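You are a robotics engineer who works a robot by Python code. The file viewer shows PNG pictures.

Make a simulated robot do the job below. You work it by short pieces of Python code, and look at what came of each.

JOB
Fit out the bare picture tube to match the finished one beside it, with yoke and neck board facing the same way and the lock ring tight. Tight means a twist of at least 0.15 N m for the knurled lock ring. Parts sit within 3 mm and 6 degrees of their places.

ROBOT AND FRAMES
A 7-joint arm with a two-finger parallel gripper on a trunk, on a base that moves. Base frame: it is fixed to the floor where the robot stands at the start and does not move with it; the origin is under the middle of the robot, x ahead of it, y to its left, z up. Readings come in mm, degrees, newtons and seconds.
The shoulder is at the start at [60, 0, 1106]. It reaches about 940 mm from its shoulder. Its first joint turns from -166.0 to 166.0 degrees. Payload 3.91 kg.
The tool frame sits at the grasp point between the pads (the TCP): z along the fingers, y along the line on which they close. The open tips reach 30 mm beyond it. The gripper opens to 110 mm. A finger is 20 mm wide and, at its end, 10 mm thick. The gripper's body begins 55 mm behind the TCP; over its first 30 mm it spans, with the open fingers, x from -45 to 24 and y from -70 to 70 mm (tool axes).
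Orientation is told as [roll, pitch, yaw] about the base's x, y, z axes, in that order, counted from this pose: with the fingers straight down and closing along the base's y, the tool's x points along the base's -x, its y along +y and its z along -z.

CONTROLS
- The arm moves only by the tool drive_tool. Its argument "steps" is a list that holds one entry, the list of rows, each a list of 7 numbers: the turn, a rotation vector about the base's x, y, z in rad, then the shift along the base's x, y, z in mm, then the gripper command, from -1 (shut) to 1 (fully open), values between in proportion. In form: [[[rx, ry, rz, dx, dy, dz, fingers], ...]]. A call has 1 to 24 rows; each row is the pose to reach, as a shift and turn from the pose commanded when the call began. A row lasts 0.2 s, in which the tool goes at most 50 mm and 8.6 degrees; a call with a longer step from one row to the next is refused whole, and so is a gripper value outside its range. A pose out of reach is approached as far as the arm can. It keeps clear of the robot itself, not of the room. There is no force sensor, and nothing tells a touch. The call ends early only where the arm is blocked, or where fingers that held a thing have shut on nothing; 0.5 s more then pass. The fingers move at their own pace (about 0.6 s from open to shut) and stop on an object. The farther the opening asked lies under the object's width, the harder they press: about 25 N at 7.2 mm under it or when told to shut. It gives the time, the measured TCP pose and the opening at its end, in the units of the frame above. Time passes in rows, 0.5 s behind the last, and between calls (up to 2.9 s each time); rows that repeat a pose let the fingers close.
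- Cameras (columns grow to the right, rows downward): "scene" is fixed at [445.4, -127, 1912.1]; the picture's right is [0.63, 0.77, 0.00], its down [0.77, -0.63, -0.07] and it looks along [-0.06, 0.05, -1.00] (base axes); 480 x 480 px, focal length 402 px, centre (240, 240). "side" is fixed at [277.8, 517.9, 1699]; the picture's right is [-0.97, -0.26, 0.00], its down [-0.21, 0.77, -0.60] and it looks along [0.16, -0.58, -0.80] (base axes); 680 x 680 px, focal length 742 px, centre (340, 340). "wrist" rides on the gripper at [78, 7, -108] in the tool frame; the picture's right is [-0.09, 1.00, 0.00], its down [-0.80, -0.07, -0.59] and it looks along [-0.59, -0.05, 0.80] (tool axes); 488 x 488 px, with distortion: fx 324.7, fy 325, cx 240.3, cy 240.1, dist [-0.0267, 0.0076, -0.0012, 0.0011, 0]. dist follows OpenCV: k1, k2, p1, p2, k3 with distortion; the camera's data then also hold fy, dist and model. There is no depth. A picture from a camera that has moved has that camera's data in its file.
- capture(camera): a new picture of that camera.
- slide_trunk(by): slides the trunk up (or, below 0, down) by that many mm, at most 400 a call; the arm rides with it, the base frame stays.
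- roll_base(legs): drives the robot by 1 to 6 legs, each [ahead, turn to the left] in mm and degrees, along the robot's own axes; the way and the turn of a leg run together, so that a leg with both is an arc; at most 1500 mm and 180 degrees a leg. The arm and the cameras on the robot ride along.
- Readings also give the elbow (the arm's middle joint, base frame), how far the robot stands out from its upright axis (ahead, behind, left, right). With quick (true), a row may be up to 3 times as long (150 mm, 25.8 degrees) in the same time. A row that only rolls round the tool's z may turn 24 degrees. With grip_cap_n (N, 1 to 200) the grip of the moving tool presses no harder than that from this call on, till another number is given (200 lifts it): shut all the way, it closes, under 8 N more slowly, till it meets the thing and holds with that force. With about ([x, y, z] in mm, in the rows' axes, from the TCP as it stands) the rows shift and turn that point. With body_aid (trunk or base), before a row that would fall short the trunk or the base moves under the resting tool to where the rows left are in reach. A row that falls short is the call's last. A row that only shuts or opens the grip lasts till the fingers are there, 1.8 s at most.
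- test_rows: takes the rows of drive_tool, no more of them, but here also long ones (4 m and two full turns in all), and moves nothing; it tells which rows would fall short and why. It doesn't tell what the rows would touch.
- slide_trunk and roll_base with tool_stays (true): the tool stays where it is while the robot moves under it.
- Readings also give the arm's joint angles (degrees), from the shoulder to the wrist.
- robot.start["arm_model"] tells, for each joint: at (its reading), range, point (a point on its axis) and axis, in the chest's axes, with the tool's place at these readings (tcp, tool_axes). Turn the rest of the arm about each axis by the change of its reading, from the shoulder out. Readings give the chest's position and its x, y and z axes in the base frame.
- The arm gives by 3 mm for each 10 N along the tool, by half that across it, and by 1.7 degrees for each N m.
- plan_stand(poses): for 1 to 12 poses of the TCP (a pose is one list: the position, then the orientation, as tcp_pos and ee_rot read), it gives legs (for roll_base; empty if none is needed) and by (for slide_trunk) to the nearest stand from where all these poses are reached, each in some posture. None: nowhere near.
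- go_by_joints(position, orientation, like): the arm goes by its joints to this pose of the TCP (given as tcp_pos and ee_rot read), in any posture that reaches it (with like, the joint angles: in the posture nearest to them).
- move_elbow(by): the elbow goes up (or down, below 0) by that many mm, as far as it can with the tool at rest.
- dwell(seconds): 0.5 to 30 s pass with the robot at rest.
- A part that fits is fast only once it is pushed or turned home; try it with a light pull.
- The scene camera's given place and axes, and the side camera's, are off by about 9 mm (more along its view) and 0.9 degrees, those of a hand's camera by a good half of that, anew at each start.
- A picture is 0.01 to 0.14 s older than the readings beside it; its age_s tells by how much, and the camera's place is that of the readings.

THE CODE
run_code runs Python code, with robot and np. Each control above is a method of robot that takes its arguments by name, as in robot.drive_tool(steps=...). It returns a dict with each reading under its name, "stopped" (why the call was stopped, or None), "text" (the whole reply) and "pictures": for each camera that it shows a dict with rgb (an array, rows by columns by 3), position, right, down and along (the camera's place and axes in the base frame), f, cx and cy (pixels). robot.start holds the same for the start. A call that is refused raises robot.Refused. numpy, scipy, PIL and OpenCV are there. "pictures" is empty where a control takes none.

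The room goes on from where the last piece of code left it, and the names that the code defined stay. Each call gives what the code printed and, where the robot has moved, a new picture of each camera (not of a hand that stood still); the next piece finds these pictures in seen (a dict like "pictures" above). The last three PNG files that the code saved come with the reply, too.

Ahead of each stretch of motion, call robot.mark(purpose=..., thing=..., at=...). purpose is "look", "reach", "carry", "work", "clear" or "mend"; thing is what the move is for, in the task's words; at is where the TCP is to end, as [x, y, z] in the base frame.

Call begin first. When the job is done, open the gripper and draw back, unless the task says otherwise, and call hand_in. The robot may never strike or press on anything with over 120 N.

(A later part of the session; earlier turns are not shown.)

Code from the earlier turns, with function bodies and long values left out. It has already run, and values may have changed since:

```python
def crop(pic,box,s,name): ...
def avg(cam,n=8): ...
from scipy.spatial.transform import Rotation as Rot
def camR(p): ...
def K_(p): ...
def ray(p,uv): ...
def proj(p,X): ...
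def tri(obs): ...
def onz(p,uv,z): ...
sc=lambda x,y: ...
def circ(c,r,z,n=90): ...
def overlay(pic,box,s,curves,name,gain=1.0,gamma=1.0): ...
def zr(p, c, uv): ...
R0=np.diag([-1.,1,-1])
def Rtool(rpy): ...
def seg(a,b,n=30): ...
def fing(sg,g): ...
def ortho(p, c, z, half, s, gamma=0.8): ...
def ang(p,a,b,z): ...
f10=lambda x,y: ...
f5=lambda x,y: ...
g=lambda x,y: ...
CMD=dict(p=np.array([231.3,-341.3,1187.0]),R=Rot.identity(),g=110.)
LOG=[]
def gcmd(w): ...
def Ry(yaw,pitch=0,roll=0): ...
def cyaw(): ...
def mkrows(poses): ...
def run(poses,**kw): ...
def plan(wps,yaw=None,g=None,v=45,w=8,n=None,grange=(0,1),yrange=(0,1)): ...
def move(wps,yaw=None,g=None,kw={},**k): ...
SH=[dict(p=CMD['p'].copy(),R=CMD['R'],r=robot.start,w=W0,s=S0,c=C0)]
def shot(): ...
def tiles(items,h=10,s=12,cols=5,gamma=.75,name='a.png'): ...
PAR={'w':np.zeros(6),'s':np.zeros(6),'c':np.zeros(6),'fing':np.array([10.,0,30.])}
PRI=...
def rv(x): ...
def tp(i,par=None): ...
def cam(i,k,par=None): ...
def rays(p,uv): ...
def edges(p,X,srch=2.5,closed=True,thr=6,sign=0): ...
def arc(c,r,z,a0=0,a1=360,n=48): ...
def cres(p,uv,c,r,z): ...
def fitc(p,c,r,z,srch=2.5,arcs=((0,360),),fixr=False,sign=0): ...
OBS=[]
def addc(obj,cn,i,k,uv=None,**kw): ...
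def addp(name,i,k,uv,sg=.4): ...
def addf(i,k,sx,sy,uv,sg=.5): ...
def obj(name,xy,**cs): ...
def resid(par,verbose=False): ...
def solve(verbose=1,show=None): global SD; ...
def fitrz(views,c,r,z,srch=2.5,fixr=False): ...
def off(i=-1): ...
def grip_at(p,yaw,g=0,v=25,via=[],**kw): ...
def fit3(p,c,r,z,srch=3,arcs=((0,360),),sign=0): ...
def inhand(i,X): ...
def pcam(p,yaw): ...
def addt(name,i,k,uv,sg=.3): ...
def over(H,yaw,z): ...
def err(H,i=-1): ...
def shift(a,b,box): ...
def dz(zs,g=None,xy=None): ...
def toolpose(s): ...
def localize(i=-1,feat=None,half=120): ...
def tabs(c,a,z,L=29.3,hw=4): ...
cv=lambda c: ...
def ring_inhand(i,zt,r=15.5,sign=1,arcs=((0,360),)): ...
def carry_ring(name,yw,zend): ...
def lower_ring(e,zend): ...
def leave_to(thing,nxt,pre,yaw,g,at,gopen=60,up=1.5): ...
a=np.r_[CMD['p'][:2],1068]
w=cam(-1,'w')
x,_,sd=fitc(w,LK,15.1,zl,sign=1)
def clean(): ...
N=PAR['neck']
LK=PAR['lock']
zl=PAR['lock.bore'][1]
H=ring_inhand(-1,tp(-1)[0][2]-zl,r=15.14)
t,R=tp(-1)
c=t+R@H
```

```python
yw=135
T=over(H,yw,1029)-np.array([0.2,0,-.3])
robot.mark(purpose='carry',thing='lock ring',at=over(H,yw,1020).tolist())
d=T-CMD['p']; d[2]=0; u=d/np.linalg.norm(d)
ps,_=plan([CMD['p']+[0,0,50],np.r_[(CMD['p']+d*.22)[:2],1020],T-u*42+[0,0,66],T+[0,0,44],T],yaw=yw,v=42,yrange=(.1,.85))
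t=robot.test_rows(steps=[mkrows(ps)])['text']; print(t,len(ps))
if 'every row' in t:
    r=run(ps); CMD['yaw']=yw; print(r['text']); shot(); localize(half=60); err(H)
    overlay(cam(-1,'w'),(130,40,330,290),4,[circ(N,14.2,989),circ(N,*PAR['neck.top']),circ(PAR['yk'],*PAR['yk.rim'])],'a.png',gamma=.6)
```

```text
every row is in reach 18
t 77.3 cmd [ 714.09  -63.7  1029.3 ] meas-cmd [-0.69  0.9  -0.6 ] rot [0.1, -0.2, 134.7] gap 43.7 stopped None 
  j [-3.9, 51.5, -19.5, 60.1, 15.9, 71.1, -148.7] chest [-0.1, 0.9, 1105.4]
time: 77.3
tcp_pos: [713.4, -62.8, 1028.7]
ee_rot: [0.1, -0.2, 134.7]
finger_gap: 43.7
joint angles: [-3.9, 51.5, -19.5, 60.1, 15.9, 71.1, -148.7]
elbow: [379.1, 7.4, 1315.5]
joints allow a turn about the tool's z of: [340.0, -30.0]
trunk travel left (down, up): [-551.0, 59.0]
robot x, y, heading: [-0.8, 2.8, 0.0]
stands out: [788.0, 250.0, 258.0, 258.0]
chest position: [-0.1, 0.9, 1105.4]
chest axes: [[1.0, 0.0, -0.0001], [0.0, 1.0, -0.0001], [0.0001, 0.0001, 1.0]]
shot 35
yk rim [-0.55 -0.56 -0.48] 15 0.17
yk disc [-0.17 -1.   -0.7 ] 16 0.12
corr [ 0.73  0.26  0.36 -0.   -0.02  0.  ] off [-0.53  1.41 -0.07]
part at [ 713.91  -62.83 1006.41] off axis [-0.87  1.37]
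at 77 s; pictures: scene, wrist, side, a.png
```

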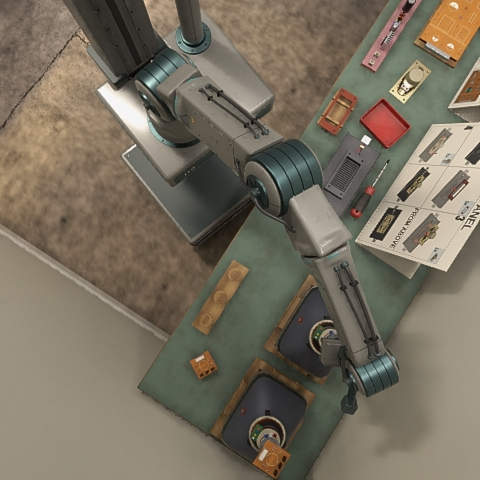

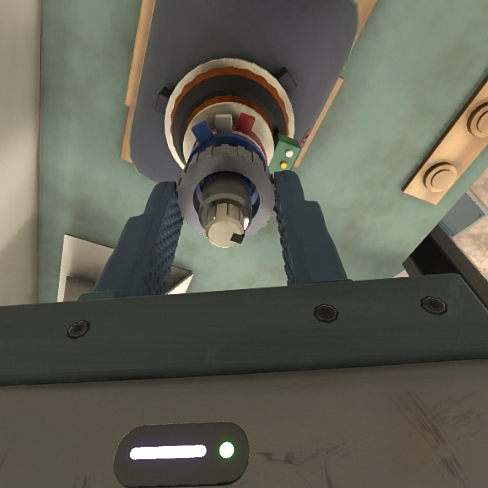

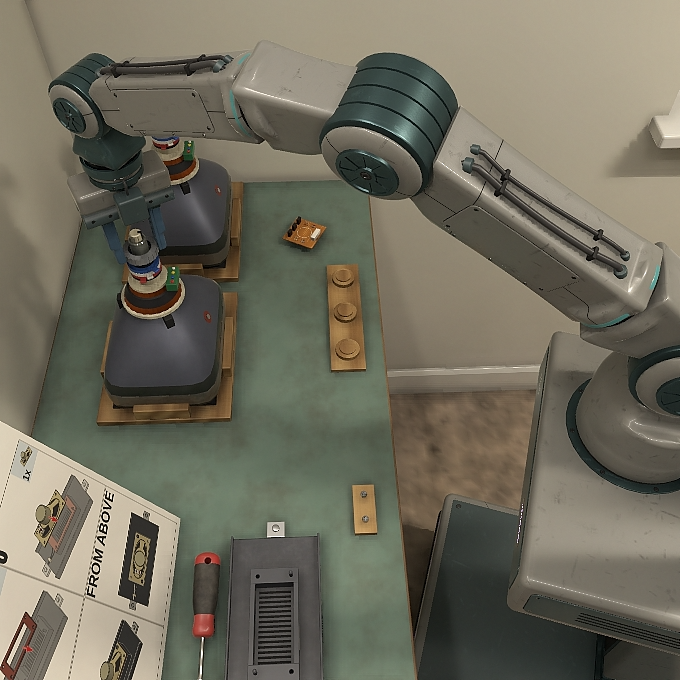

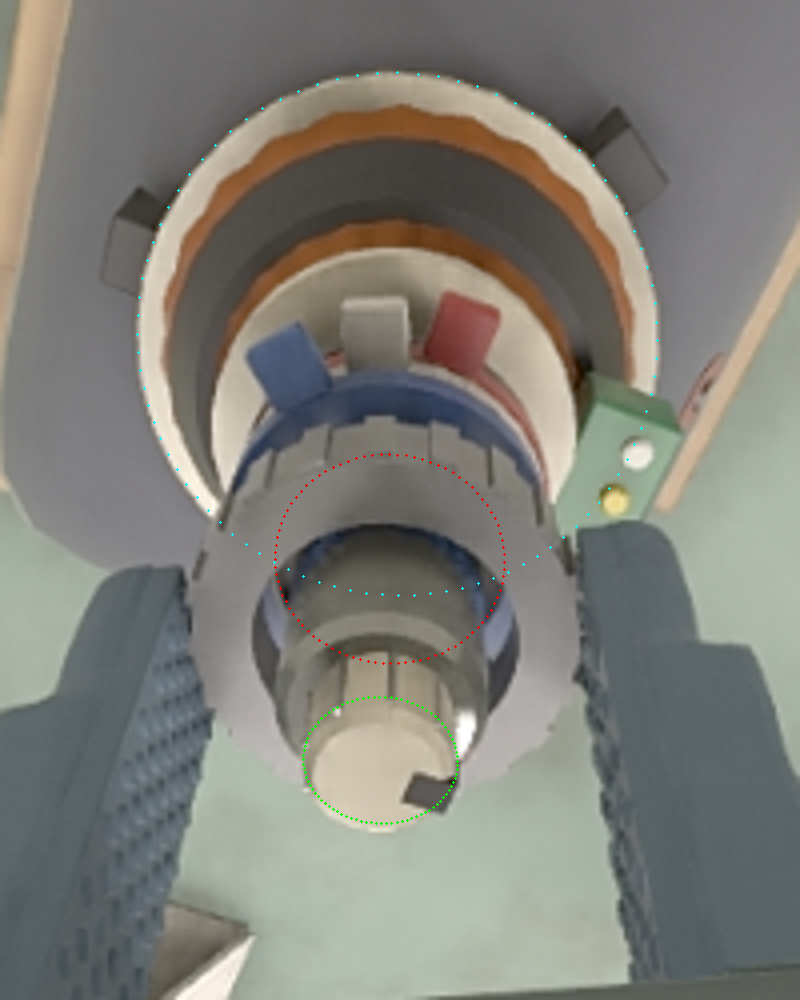

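```python
addp('key',35,'w',(130+408/4,40+786/4),.4); addp('ew',35,'w',(130+637/4,40+454/4),.4); addc('yk','rim',35,'w',arcs=[(235,410)],srch=3,sign=-1)
addc('neck','top',35,'w',arcs=[(60,165)],sign=-1,srch=2)
clean(); solve(show=['w','neck','yk','key','shot35','lock']); N=PAR['neck']; zl=PAR['lock.bore'][1]; print(off())
H=ring_inhand(34,tp(34)[0][2]-zl,r=15.14); e=err(H)
```

```text
yk rim 35 w [715.04 -64.18  43.86] 22 0.23
neck top 35 w [714.09 -62.55   6.87] 13 0.23
('c', 0, 'c', 'yoke') bore [-0.43  0.11]
('c', 0, 'c', 'red') bore [-0.46  0.22]
('c', 0, 'w', 'red') bore [0.34 0.15]
('c', 0, 'c', 'blue') bore [-0.41  0.26]
('f', 1, 'w', (1, -1))  [-0.5   0.01]
('f', 1, 'w', (-1, -1))  [0.49 0.9 ]
('f', 2, 's', (1, -1))  [-0.48  0.34]
('p', 5, 'w', 'key')  [-0.29  0.37]
('c', 10, 'w', 'neck') top [-0.38  0.11]
('c', 5, 'w', 'neck') top [0.22 0.51]
('c', 20, 'w', 'yk') disc [0.09 0.45]
cost 119.39085868922673
w [-4.4   5.85  1.34 -0.17 -0.21  0.72] +- [0.32 0.16 0.6  0.04 0.07 0.06]
lock [548.2   88.95] +- [0.31 0.25]
lock.bore [ 15.13 770.39] +- [0.08 0.71]
neck [714.62 -64.12] +- [0.21 0.17]
neck.top [   7.49 1031.91] +- [0.12 0.58]
yk [714.87 -64.19] +- [0.21 0.17]
yk.rim [ 44.02 913.88] +- [0.14 0.72]
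yk.disc [ 27.13 948.08] +- [0.14 0.7 ]
key [ 711.66  -65.2  1032.9 ] +- [0.21 0.17 0.57]
shot35 [ 0.55  0.04 -0.37  0.03 -0.01  0.  ] +- [0.29 0.26 0.35 0.05 0.05 0.05]
[-0.71  1.19 -0.81]
in hand [ 0.71  0.01 22.82] r 15.17 0.15
part at [ 713.72  -63.05 1005.67] off axis [-0.9   1.07]
at 77 s; pictures: none, as the robot has not moved
```

```python
run(dz([1027,1023.5,1020.5,1018],xy=CMD['p'][:2]+[.8,-.8])); shot(); localize(half=70); err(H)
print(shift(SH[-2]['w'],SH[-1]['w'],(200,150,250,168)))
overlay(cam(-1,'s'),(105,220,185,310),10,[],'b.png',gamma=.6)
overlay(cam(-1,'w'),(150,110,310,280),6,[],'a.png',gamma=.7)
```

```text
t 78.2 cmd [ 714.89  -64.5  1018.  ] meas-cmd [-0.29  1.3   0.9 ] rot [0.0, -0.2, 134.7] gap 43.7 stopped None 
  j [-4.5, 52.4, -21.0, 60.3, 17.6, 70.3, -149.7] chest [-0.7, 1.0, 1105.7]
shot 36
yk rim [ 0.39  0.37 -0.68] 17 0.19
yk disc [ 0.71 -0.18 -0.86] 18 0.1
corr [ 0.   -0.72  0.68 -0.03 -0.01 -0.  ] off [-1.13  1.42  2.59]
part at [714.21 -63.56 997.77] off axis [-0.41  0.56]
(array([-0.48,  0.87], dtype=float32), 0.798)
at 78 s; pictures: scene, wrist, side, b.png, a.png
```

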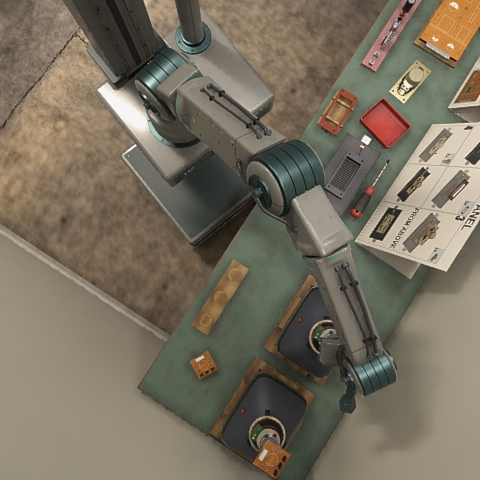

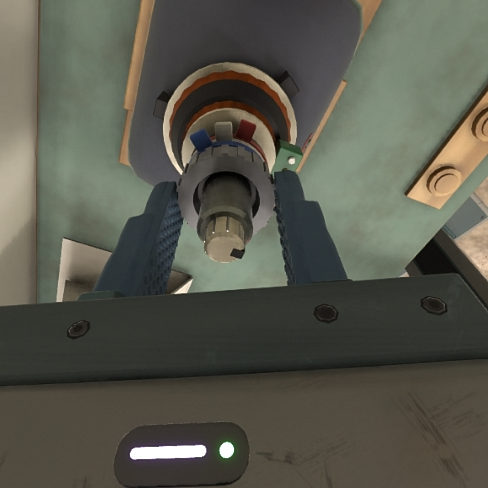

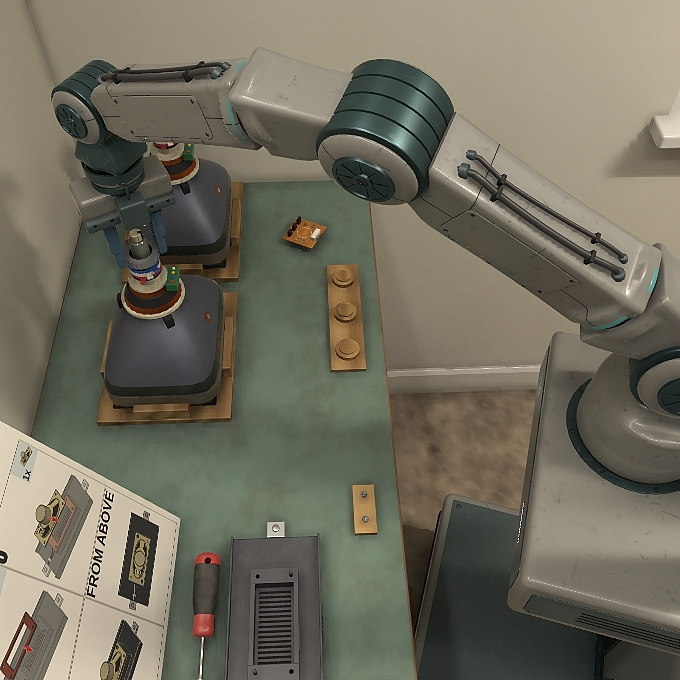

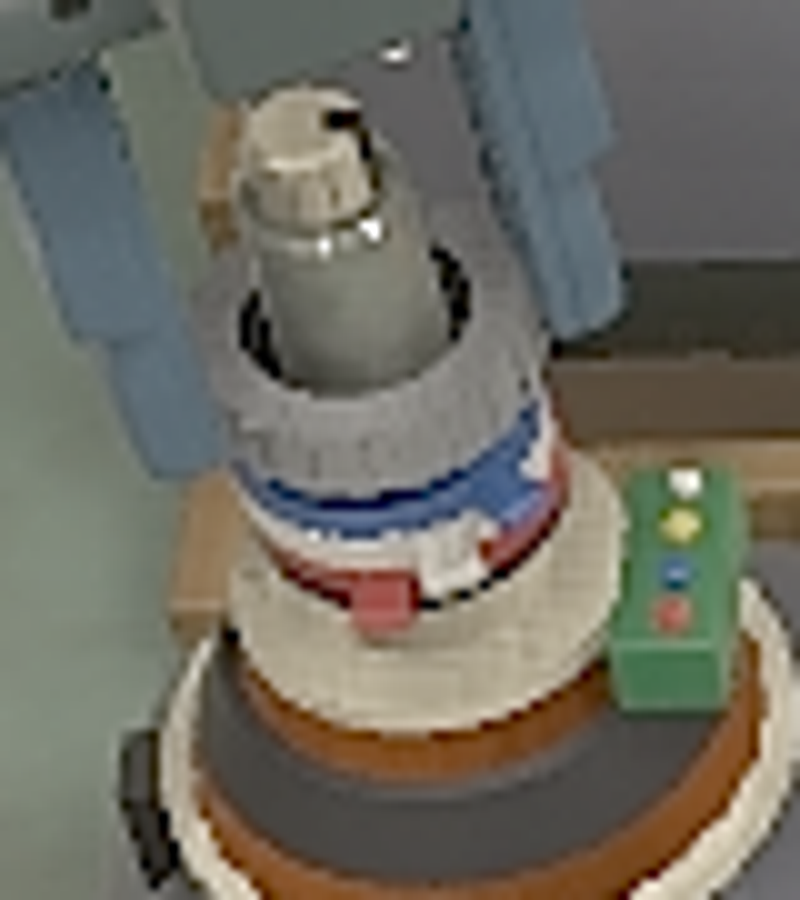

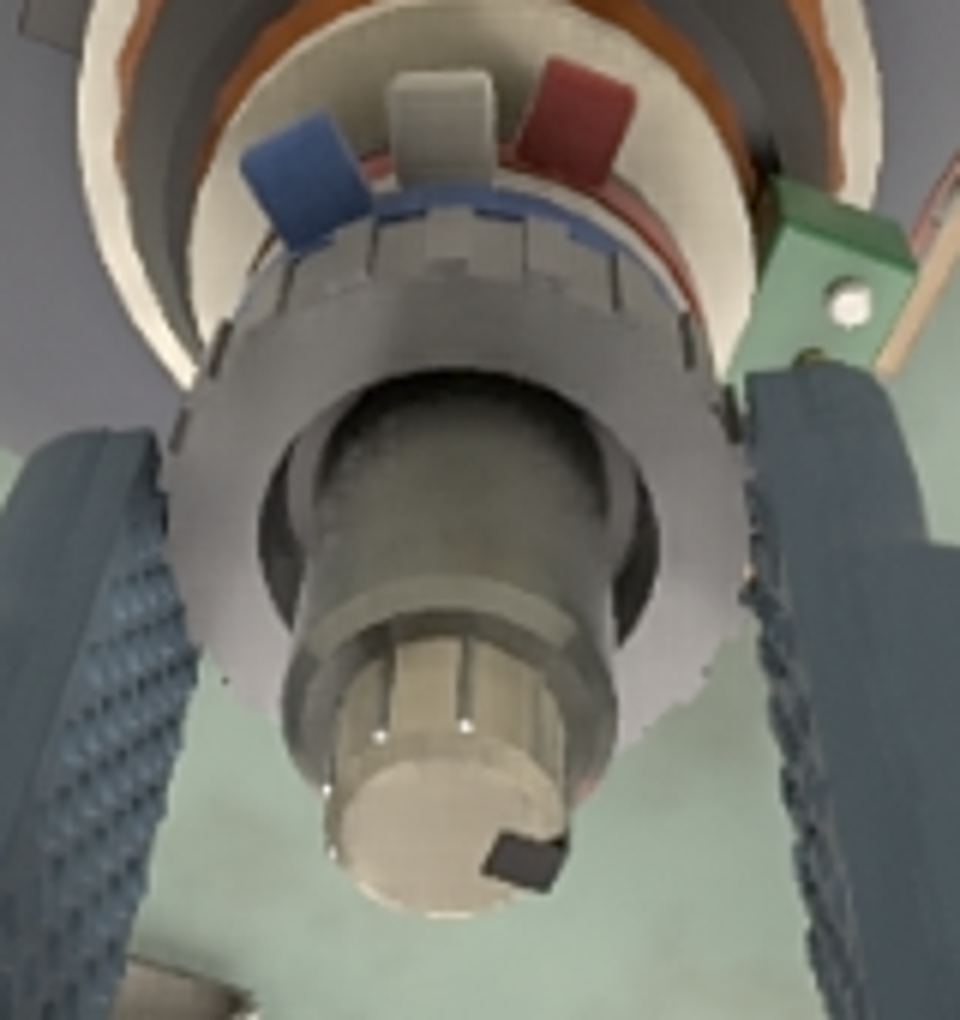

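```python
AX=CMD['p'][:2]+(CMD['R'].as_matrix()@R0@H)[:2]
def screw(dyaw,dzz,step=15,**kw):
    for st in (step,8.5):
        n=int(np.ceil(abs(dyaw)/st)); y0=cyaw(); z0=CMD['p'][2]; ps=[]
        for s in np.arange(1,n+1)/n:
            R=Ry(y0+dyaw*s); ps.append((np.r_[AX-(R.as_matrix()@R0@H)[:2],z0+dzz*s],R,0))
        try:
            r=run(ps,**kw); CMD['yaw']=y0+dyaw; return r
        except robot.Refused as ex: print('refused',ex)
def yawof(i=-1):
    M=SH[i]['tp'][1]@R0.T if 'tp' in SH[i] else toolpose(SH[i])[1]@R0.T
    return np.degrees((Rot.from_matrix(M)*SH[i]['R'].inv()).as_rotvec())
robot.mark(purpose='work',thing='lock ring',at=[*N.tolist(),1015])
screw(-120,-.6,grip_cap_n=10); shot(); print(off(),yawof(),yawof(-2))
def cmp(a=-2,b=-1): tiles([(SH[a]['w'],(226,200)),(SH[b]['w'],(226,200))],h=80,s=4,cols=2,gamma=.7)
cmp()
```

```text
t 80.2 cmd [ 716.07  -64.84 1017.4 ] meas-cmd [-0.67  0.04  2.7 ] rot [0.0, -0.5, 15.2] gap 44.0 stopped None 
  j [-14.2, 57.1, -43.4, 60.7, 37.1, 74.2, -39.5] chest [-0.7, 1.1, 1104.8]
shot 37
[-0.76  1.03  1.85] [ 0.11 -0.42  0.16] [ 0.11  0.11 -0.05]
at 80 s; pictures: scene, wrist, side, a.png
```

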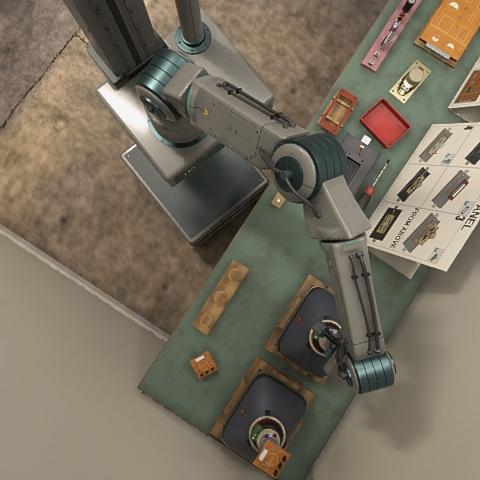

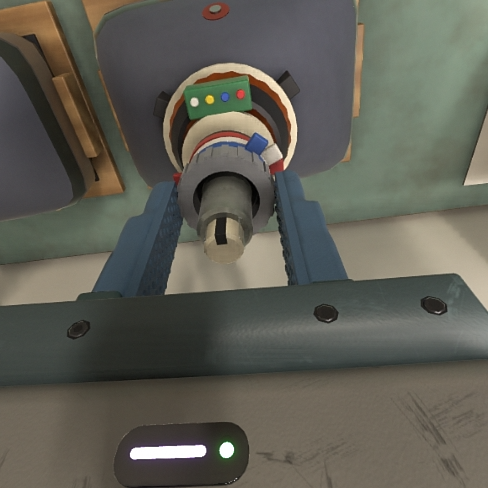

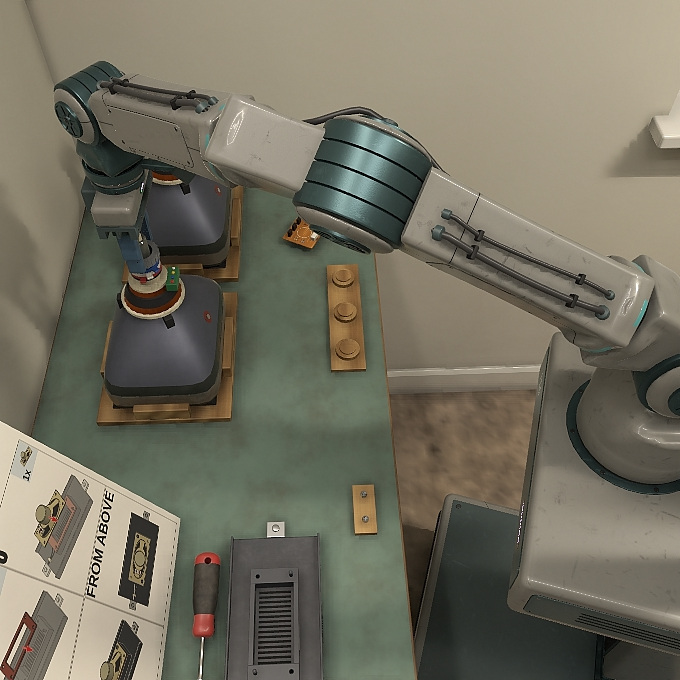

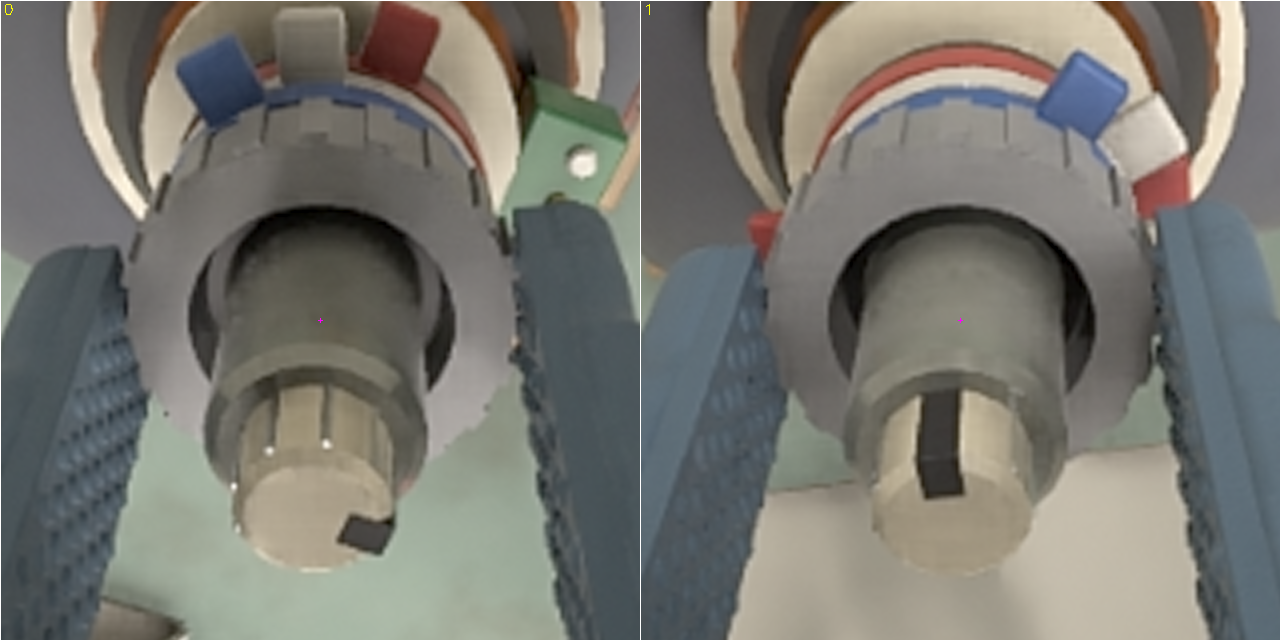

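```python
print(LOG[-1]['r']["joints allow a turn about the tool's z of"])
r=screw(-200,-.6,step=20); print(r['text']); shot(); print(off(),yawof()); cmp(-3,-1)
```

```text
[220.0, -160.0]
t 82.6 cmd [ 714.67  -64.94 1016.8 ] meas-cmd [-0.37  0.14  1.3 ] rot [0.0, 0.0, 175.4] gap 44.0 stopped None 
  j [-22.4, 68.5, -71.6, 60.8, 62.3, 85.5, 150.9] chest [-0.6, 0.9, 1104.9]
time: 82.6
tcp_pos: [714.3, -64.8, 1018.1]
ee_rot: [0.0, 0.0, 175.4]
finger_gap: 44.0
joint angles: [-22.4, 68.5, -71.6, 60.8, 62.3, 85.5, 150.9]
elbow: [403.5, 103.0, 1235.7]
joints allow a turn about the tool's z of: [20.0, -360.0]
trunk travel left (down, up): [-551.0, 59.0]
robot x, y, heading: [-0.8, 2.8, 0.0]
stands out: [817.0, 250.0, 258.0, 258.0]
chest position: [-0.6, 0.9, 1104.9]
chest axes: [[1.0, 0.0, 0.0004], [0.0, 1.0, -0.0001], [-0.0004, 0.0001, 1.0]]
shot 38
[-0.94  1.61  1.71] [ 0.1  -0.    0.32]
at 83 s; pictures: scene, wrist, side, a.png
```

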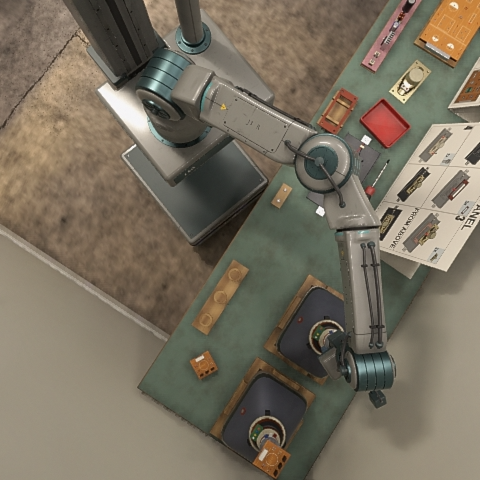

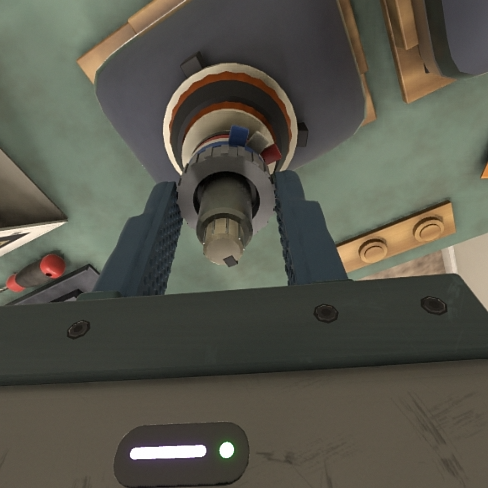

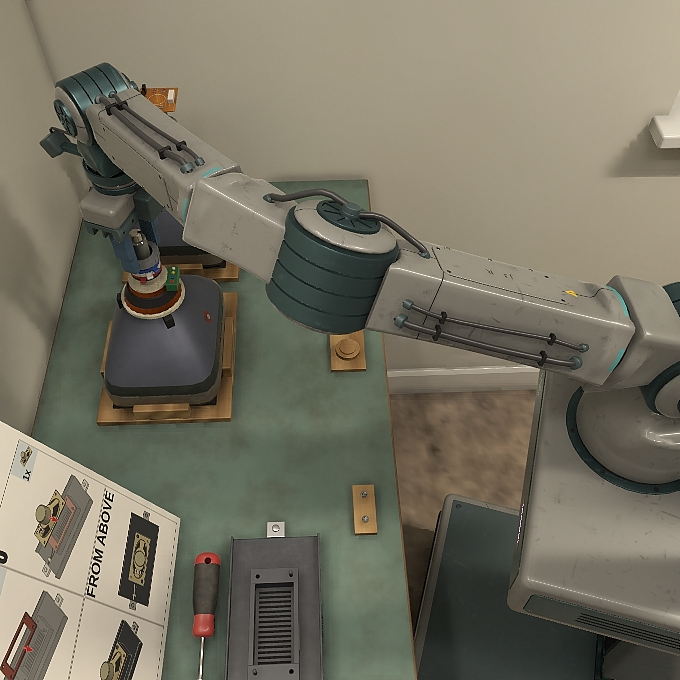

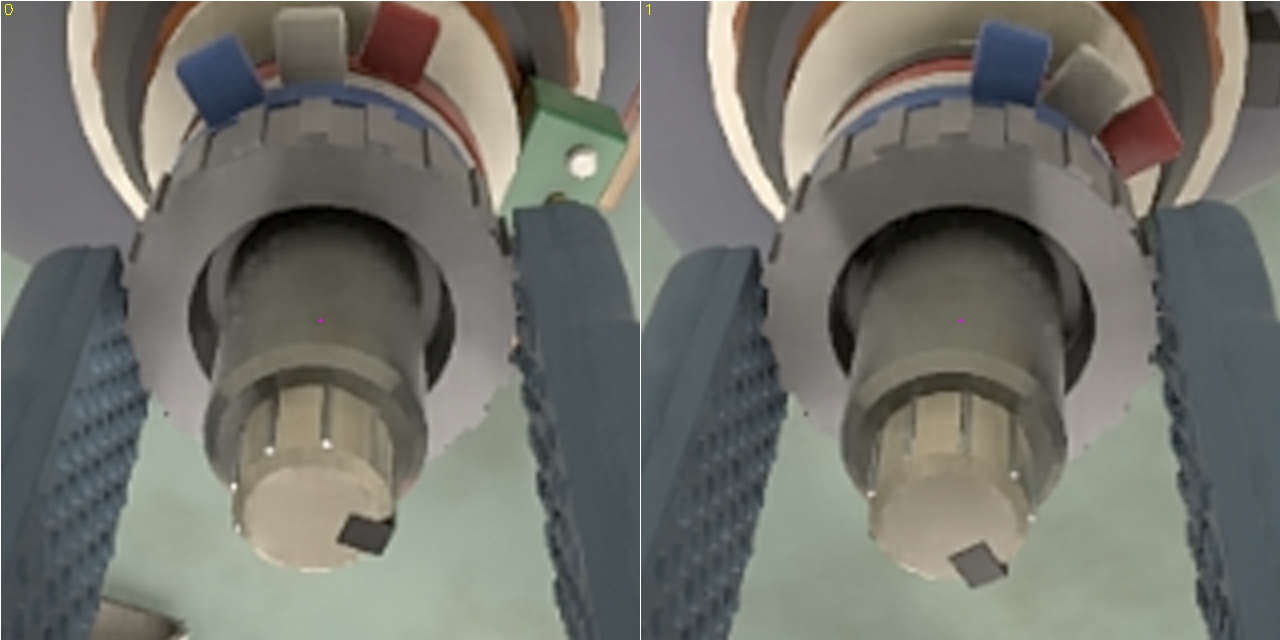

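```python
def regrip(dyaw,z,xy):
    n=int(np.ceil(abs(dyaw)/23)); y0=cyaw(); p=np.r_[xy,z]
    ps=[(p,Ry(y0),56)]+[(p,Ry(y0+dyaw*s),56) for s in np.arange(1,n+1)/n]+[(p,Ry(y0+dyaw),56),(p,Ry(y0+dyaw),0)]
    r=run(ps); CMD['yaw']=y0+dyaw; return r
AX=np.array([715.1,-64.8])
regrip(320,1018.2,AX); shot(); print(off(),yawof()); cmp(36,-1)
overlay(cam(-1,'s'),(105,220,185,310),10,[circ(N,15.13,995.5)],'b.png',gamma=.6)
```

```text
t 87.1 cmd [ 715.1  -64.8 1018.2] meas-cmd [ 0.8 -0.3  0.3] rot [0.1, 0.0, 134.9] gap 44.3 stopped None 
  j [-4.3, 52.4, -20.6, 60.6, 17.3, 69.8, -149.6] chest [0.0, 0.7, 1107.5]
shot 39
[-0.13  1.06  0.03] [ 0.03 -0.07 -0.15]
at 87 s; pictures: scene, wrist, side, a.png, b.png
```

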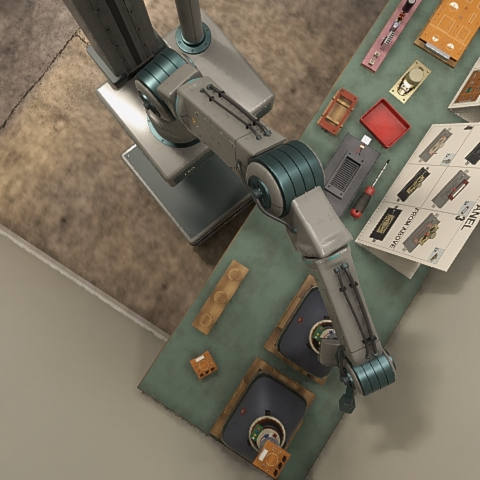

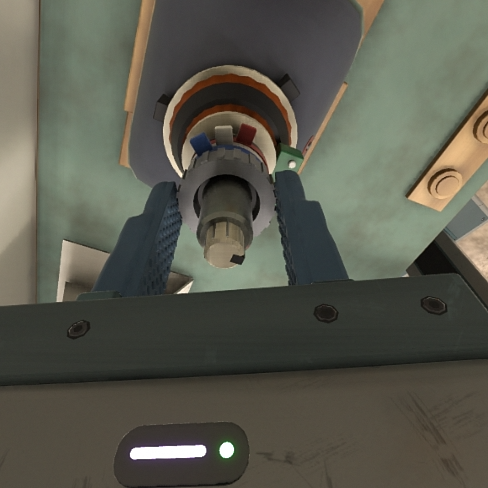

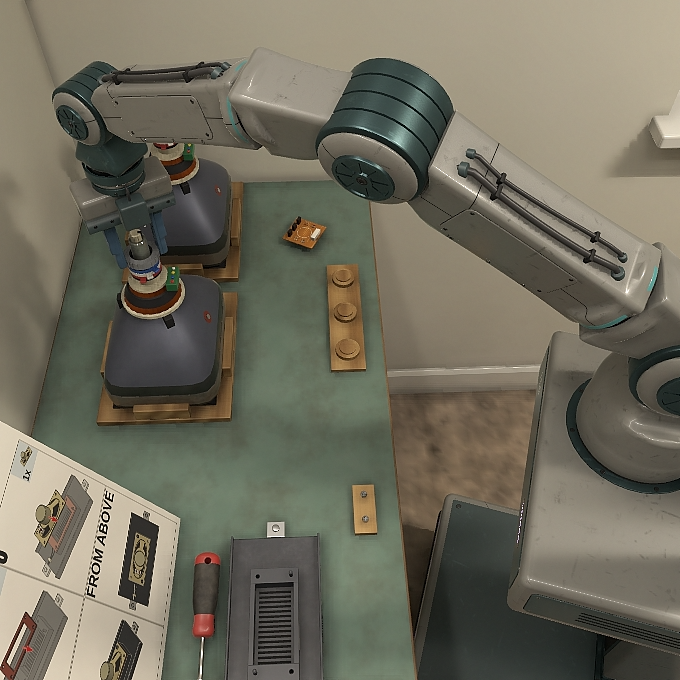

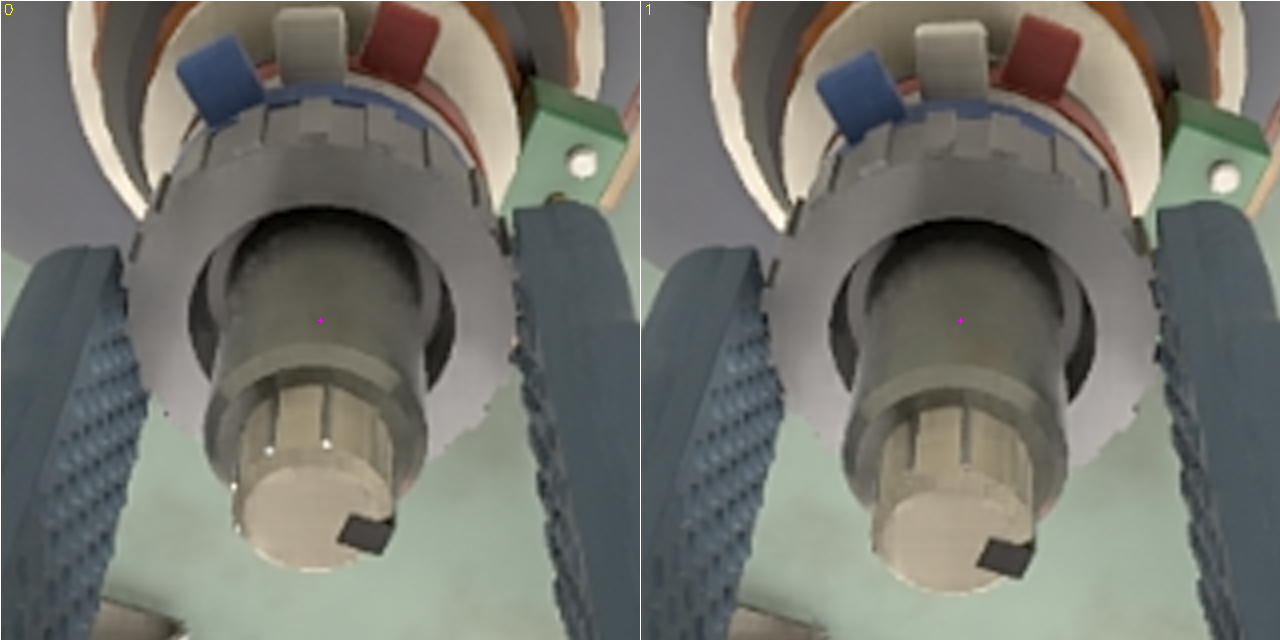

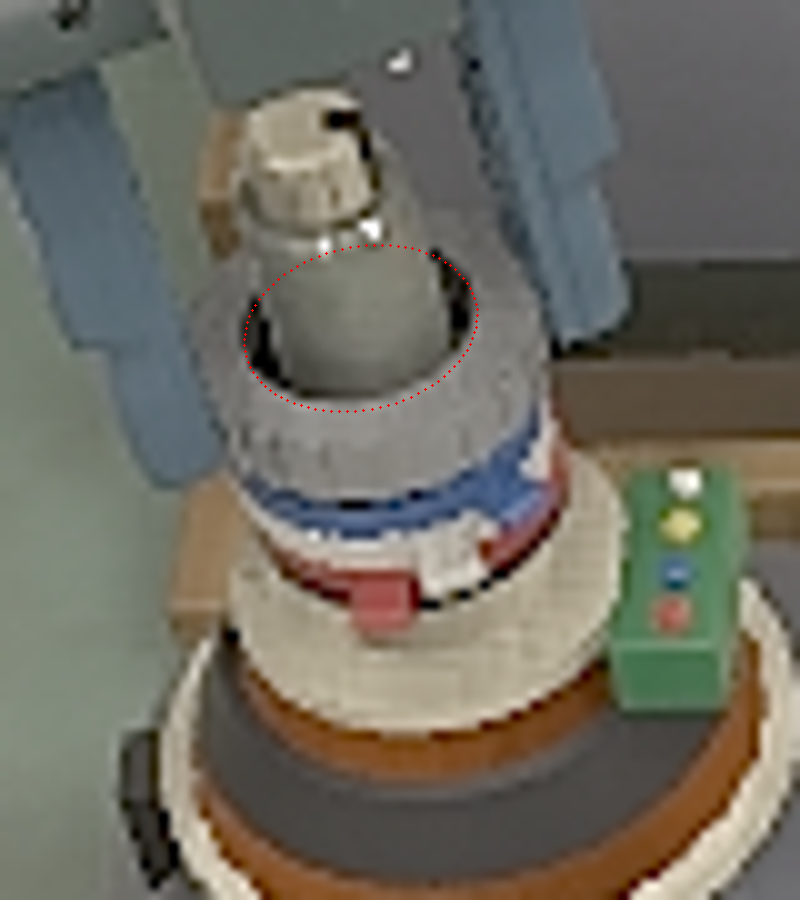

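```python
def relock(ztop):
    global H,AX
    t,R=tp(-1); yw=SH[-1]['r']['ee_rot'][2]
    x,_,sd=fitc(cam(-1,'w'),t,15.15,ztop,4,[(yw+60,yw+300)],fixr=True,sign=1); H=inhand(-1,np.r_[x[:2],ztop]); H[1]=0; print('H',H,sd)
    AX=CMD['p'][:2]+(CMD['R'].as_matrix()@R0@H)[:2]; print('AX',AX)
relock(995.6)
screw(-320,-1.9,step=20); shot(); print(off(),yawof()); cmp()
overlay(cam(-1,'s'),(105,220,185,310),10,[circ(N,15.13,995.5)],'b.png',gamma=.6)
```

```text
H [-0.89  0.   22.63] 0.17008847160933502
AX [714.47 -64.17]
t 90.8 cmd [ 715.36  -64.25 1016.3 ] meas-cmd [-0.06  0.95  0.8 ] rot [-0.1, 0.1, 175.1] gap 44.1 stopped None 
  j [-22.4, 69.1, -72.2, 60.7, 63.2, 85.7, 150.9] chest [0.1, -0.2, 1105.6]
shot 40
[-0.5   0.81  0.45] [ 0.08 -0.09  0.09]
at 91 s; pictures: scene, wrist, side, a.png, b.png
```

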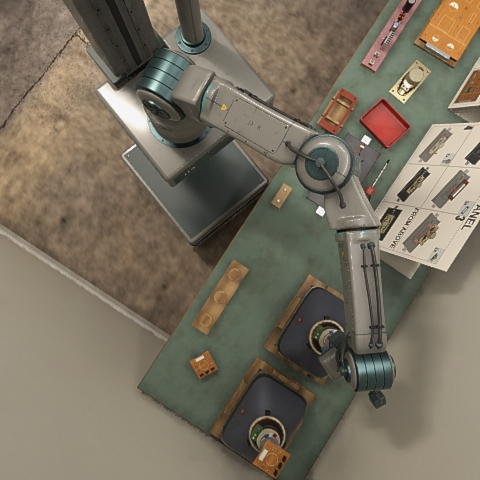

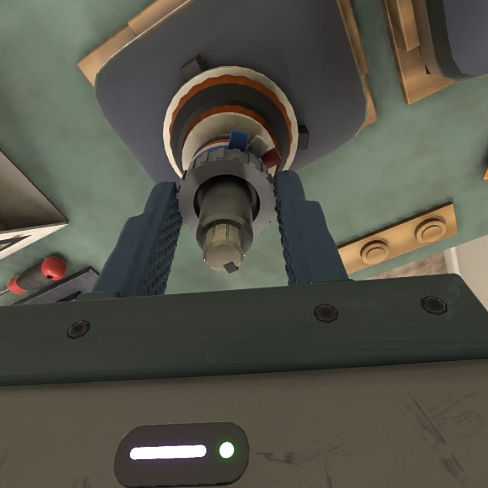

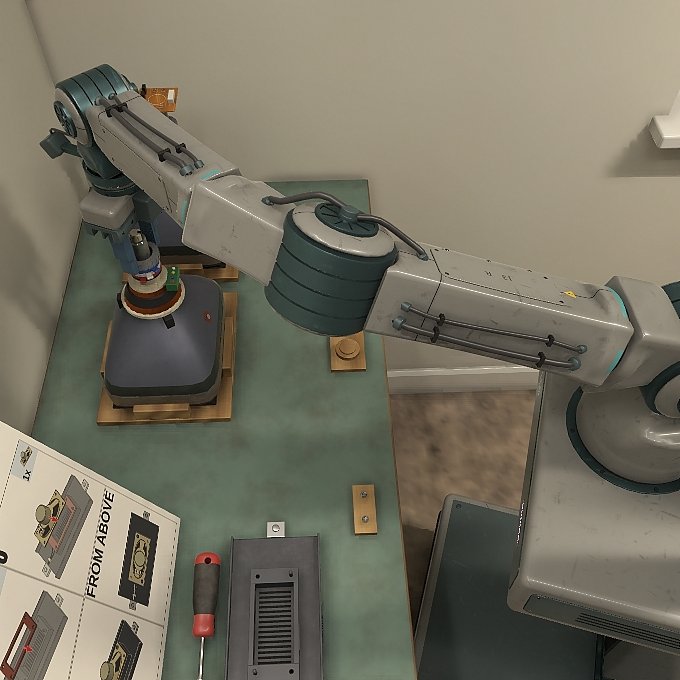

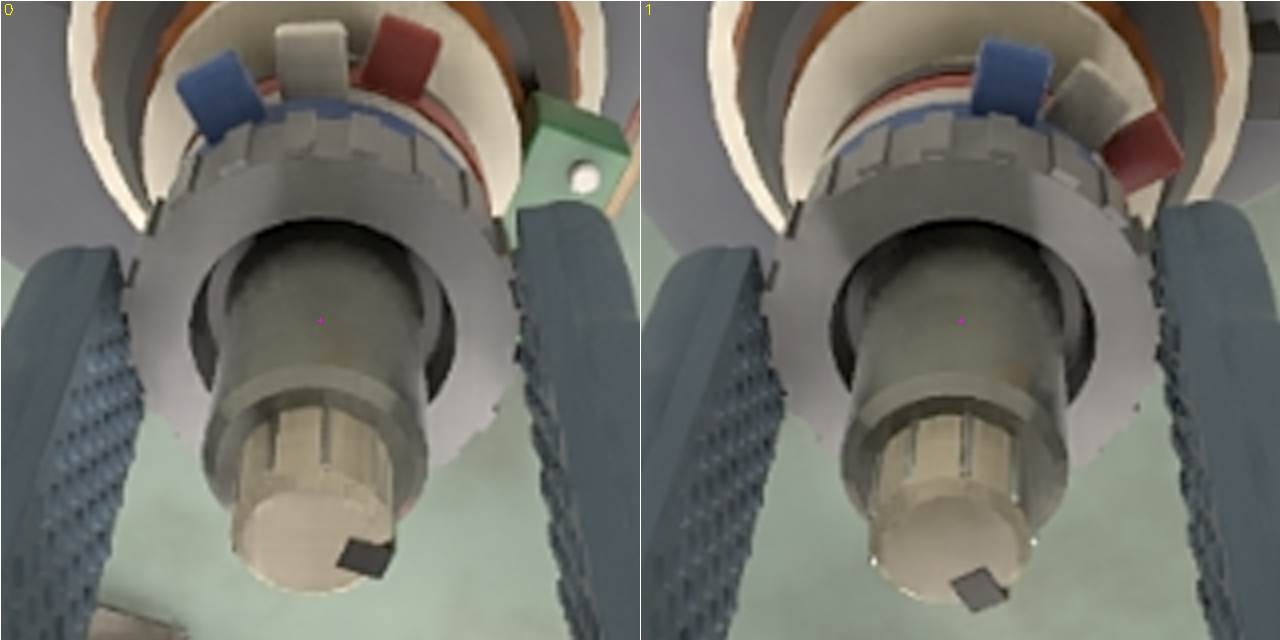

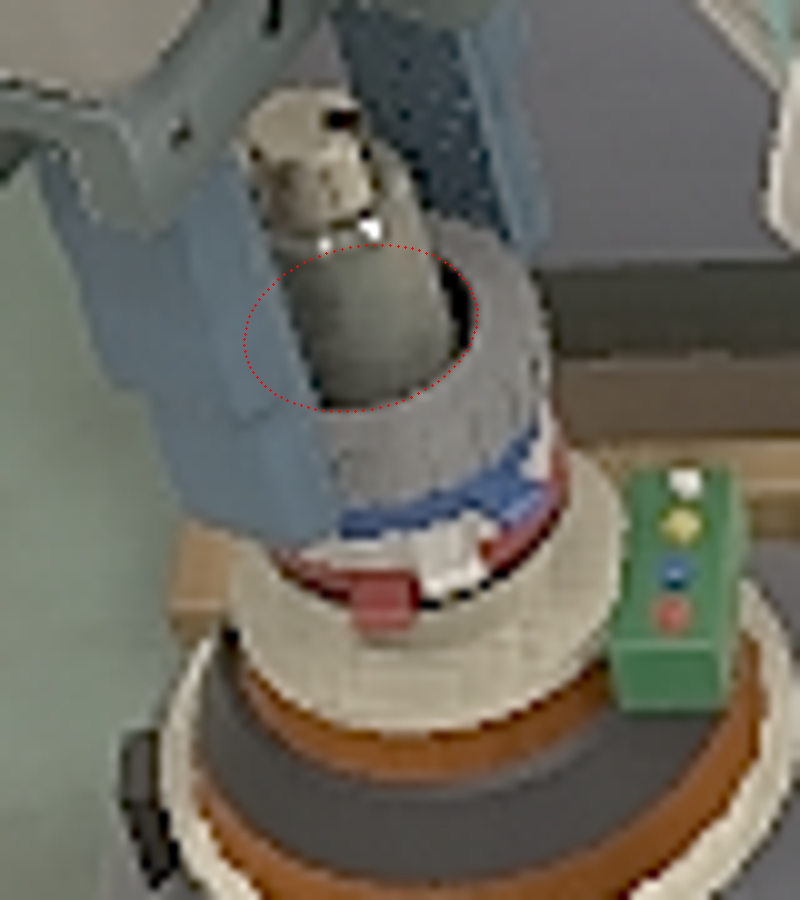

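```python
regrip(320,1016.9,[714.8,-64.7]); shot(); print(off(),yawof()); relock(994.2)
s0=cam(0,'s'); s=cam(-1,'s'); refc=PAR['p_refboard'][:2]; print(refc)
for nm,p,c in [('ref',s0,refc),('new',s,N),('prev',cam(39,'s'),N),('first',cam(36,'s'),N)]:
    print(nm,'rim',fitrz([(p,[(40,180)])],c,44,909,fixr=True),'disc',fitrz([(p,[(70,160)])],c,27,944,fixr=True),'bore',fitrz([(p,[(50,190)])],c,15.15,994,fixr=True,srch=1.5))
overlay(s,(115,235,175,295),14,[circ(N,15.13,993)],'a.png',gamma=.7)
overlay(s0,(135,105,195,165),14,[circ(refc,15.13,993)],'b.png',gamma=.7)
```

```text
t 95.6 cmd [ 714.8  -64.7 1016.9] meas-cmd [ 1.2  0.9 -0.6] rot [0.0, 0.0, 135.1] gap 45.0 stopped None 
  j [-4.5, 52.4, -20.7, 60.7, 17.4, 69.8, -149.9] chest [0.3, -0.1, 1105.9]
shot 41
[ 0.27  1.8  -0.52] [0.01 0.18 0.19]
H [ 0.02  0.   22.19] 0.1709829531245402
AX [714.81 -64.71]
[ 799.54 -325.51]
ref rim (array([ 44.  , 909.91]), 0.09) disc (array([ 27.  , 944.64]), 0.17) bore (array([ 15.15, 994.19]), 0.16)
new rim (array([ 44.  , 910.24]), 0.14) disc (array([ 27.  , 945.12]), 0.15) bore (array([ 15.15, 995.67]), 0.12)
prev rim (array([ 44.  , 910.26]), 0.11) disc (array([ 27.  , 945.13]), 0.13) bore (array([ 15.15, 997.18]), 0.13)
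first rim (array([ 44.  , 910.25]), 0.14) disc (array([ 27.  , 945.12]), 0.13) bore (array([ 15.15, 998.29]), 0.16)
at 96 s; pictures: scene, wrist, side, a.png, b.png
```

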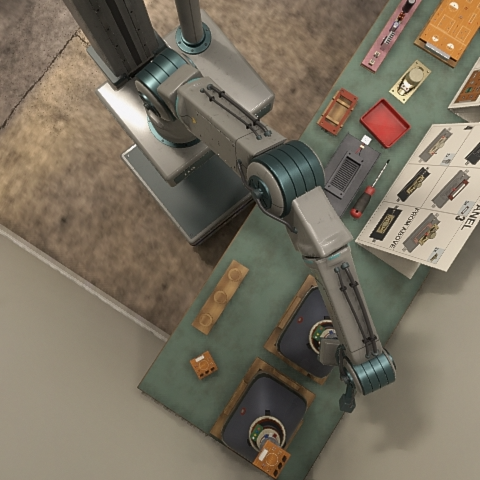

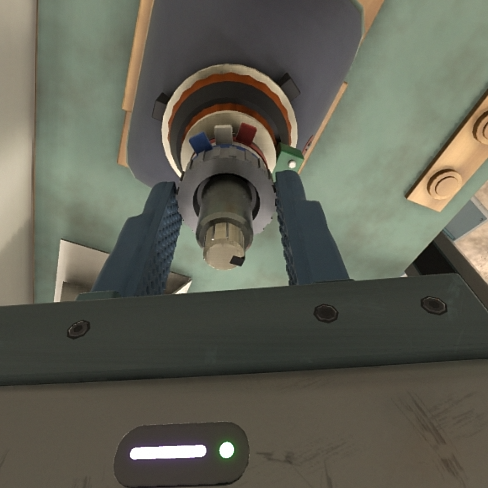

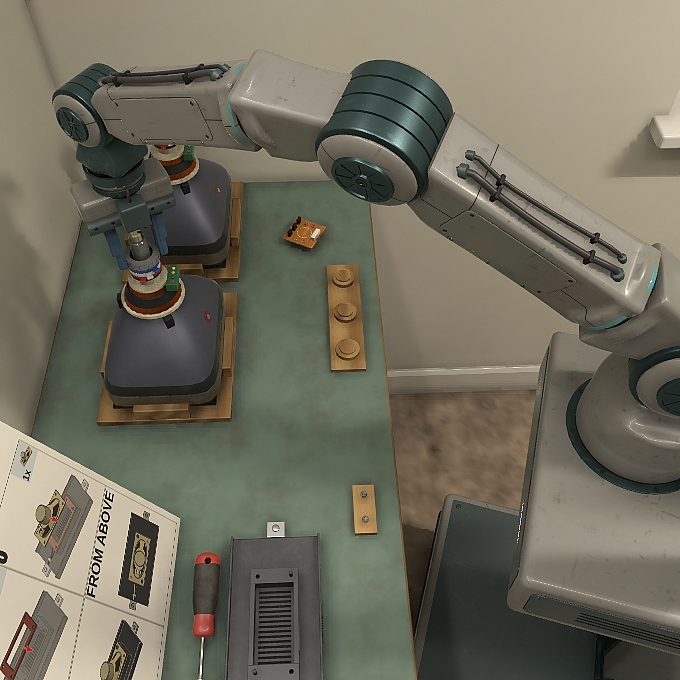

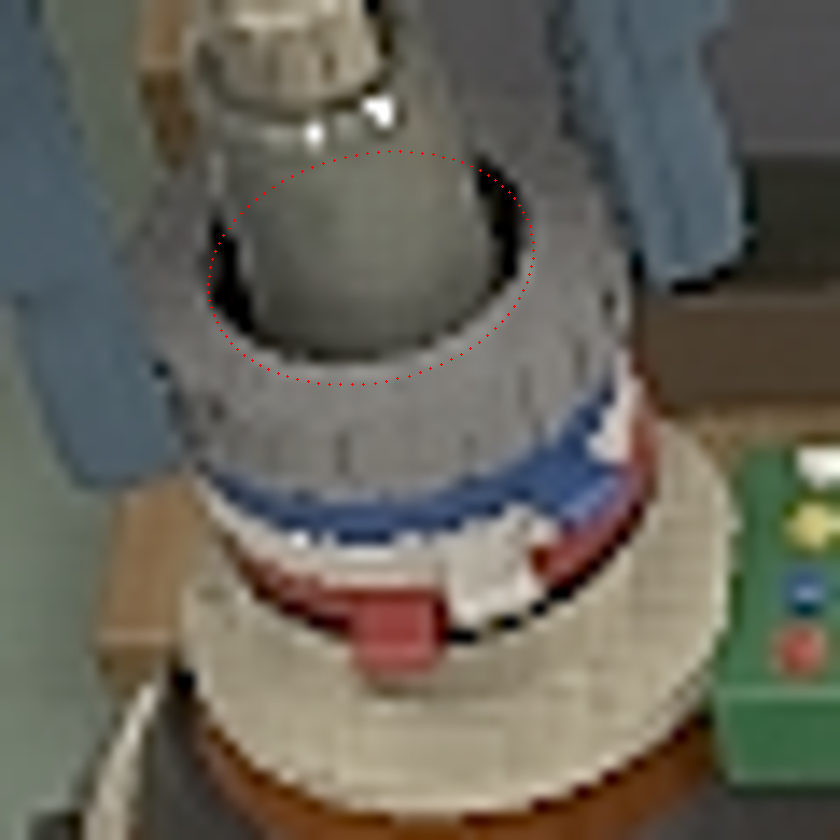

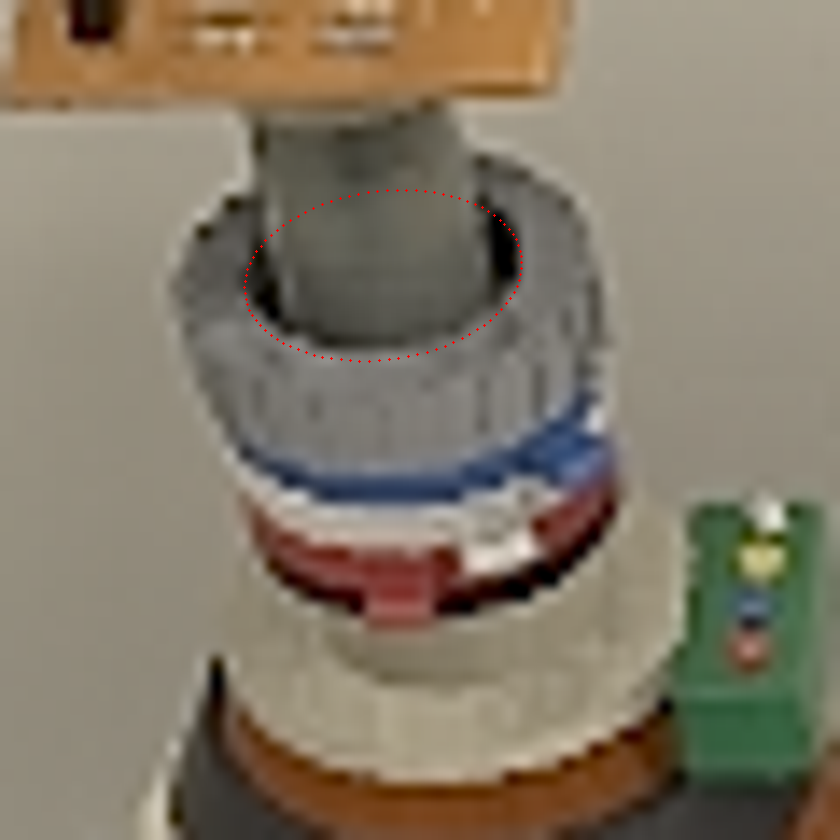

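```python
screw(-153,-1.0,step=20); shot(); print(off(),yawof()); cmp()
def lockz(i=-1): return fitrz([(cam(i,'s'),[(50,190)])],N,15.15,995,fixr=True,srch=1.5)
print(lockz(), shift(SH[41]['s'],SH[-1]['s'],(198,306,218,326)),shift(SH[41]['s'],SH[-1]['s'],(166,264,182,293)))
```

```text
t 97.7 cmd [ 714.83  -64.72 1015.9 ] meas-cmd [ 0.37 -0.18 -0.5 ] rot [0.2, -0.1, -18.4] gap 45.0 stopped None 
  j [-16.7, 59.6, -50.3, 61.2, 43.4, 76.1, -8.9] chest [-0.3, -0.0, 1107.5]
shot 42
[ 0.45  0.25 -0.32] [ 0.17 -0.2  -0.31]
(array([ 15.15, 995.17]), 0.23) (array([-0.01,  0.04], dtype=float32), 0.99) (array([ 0.05, -0.08], dtype=float32), 0.985)
at 98 s; pictures: scene, wrist, side, a.png
```

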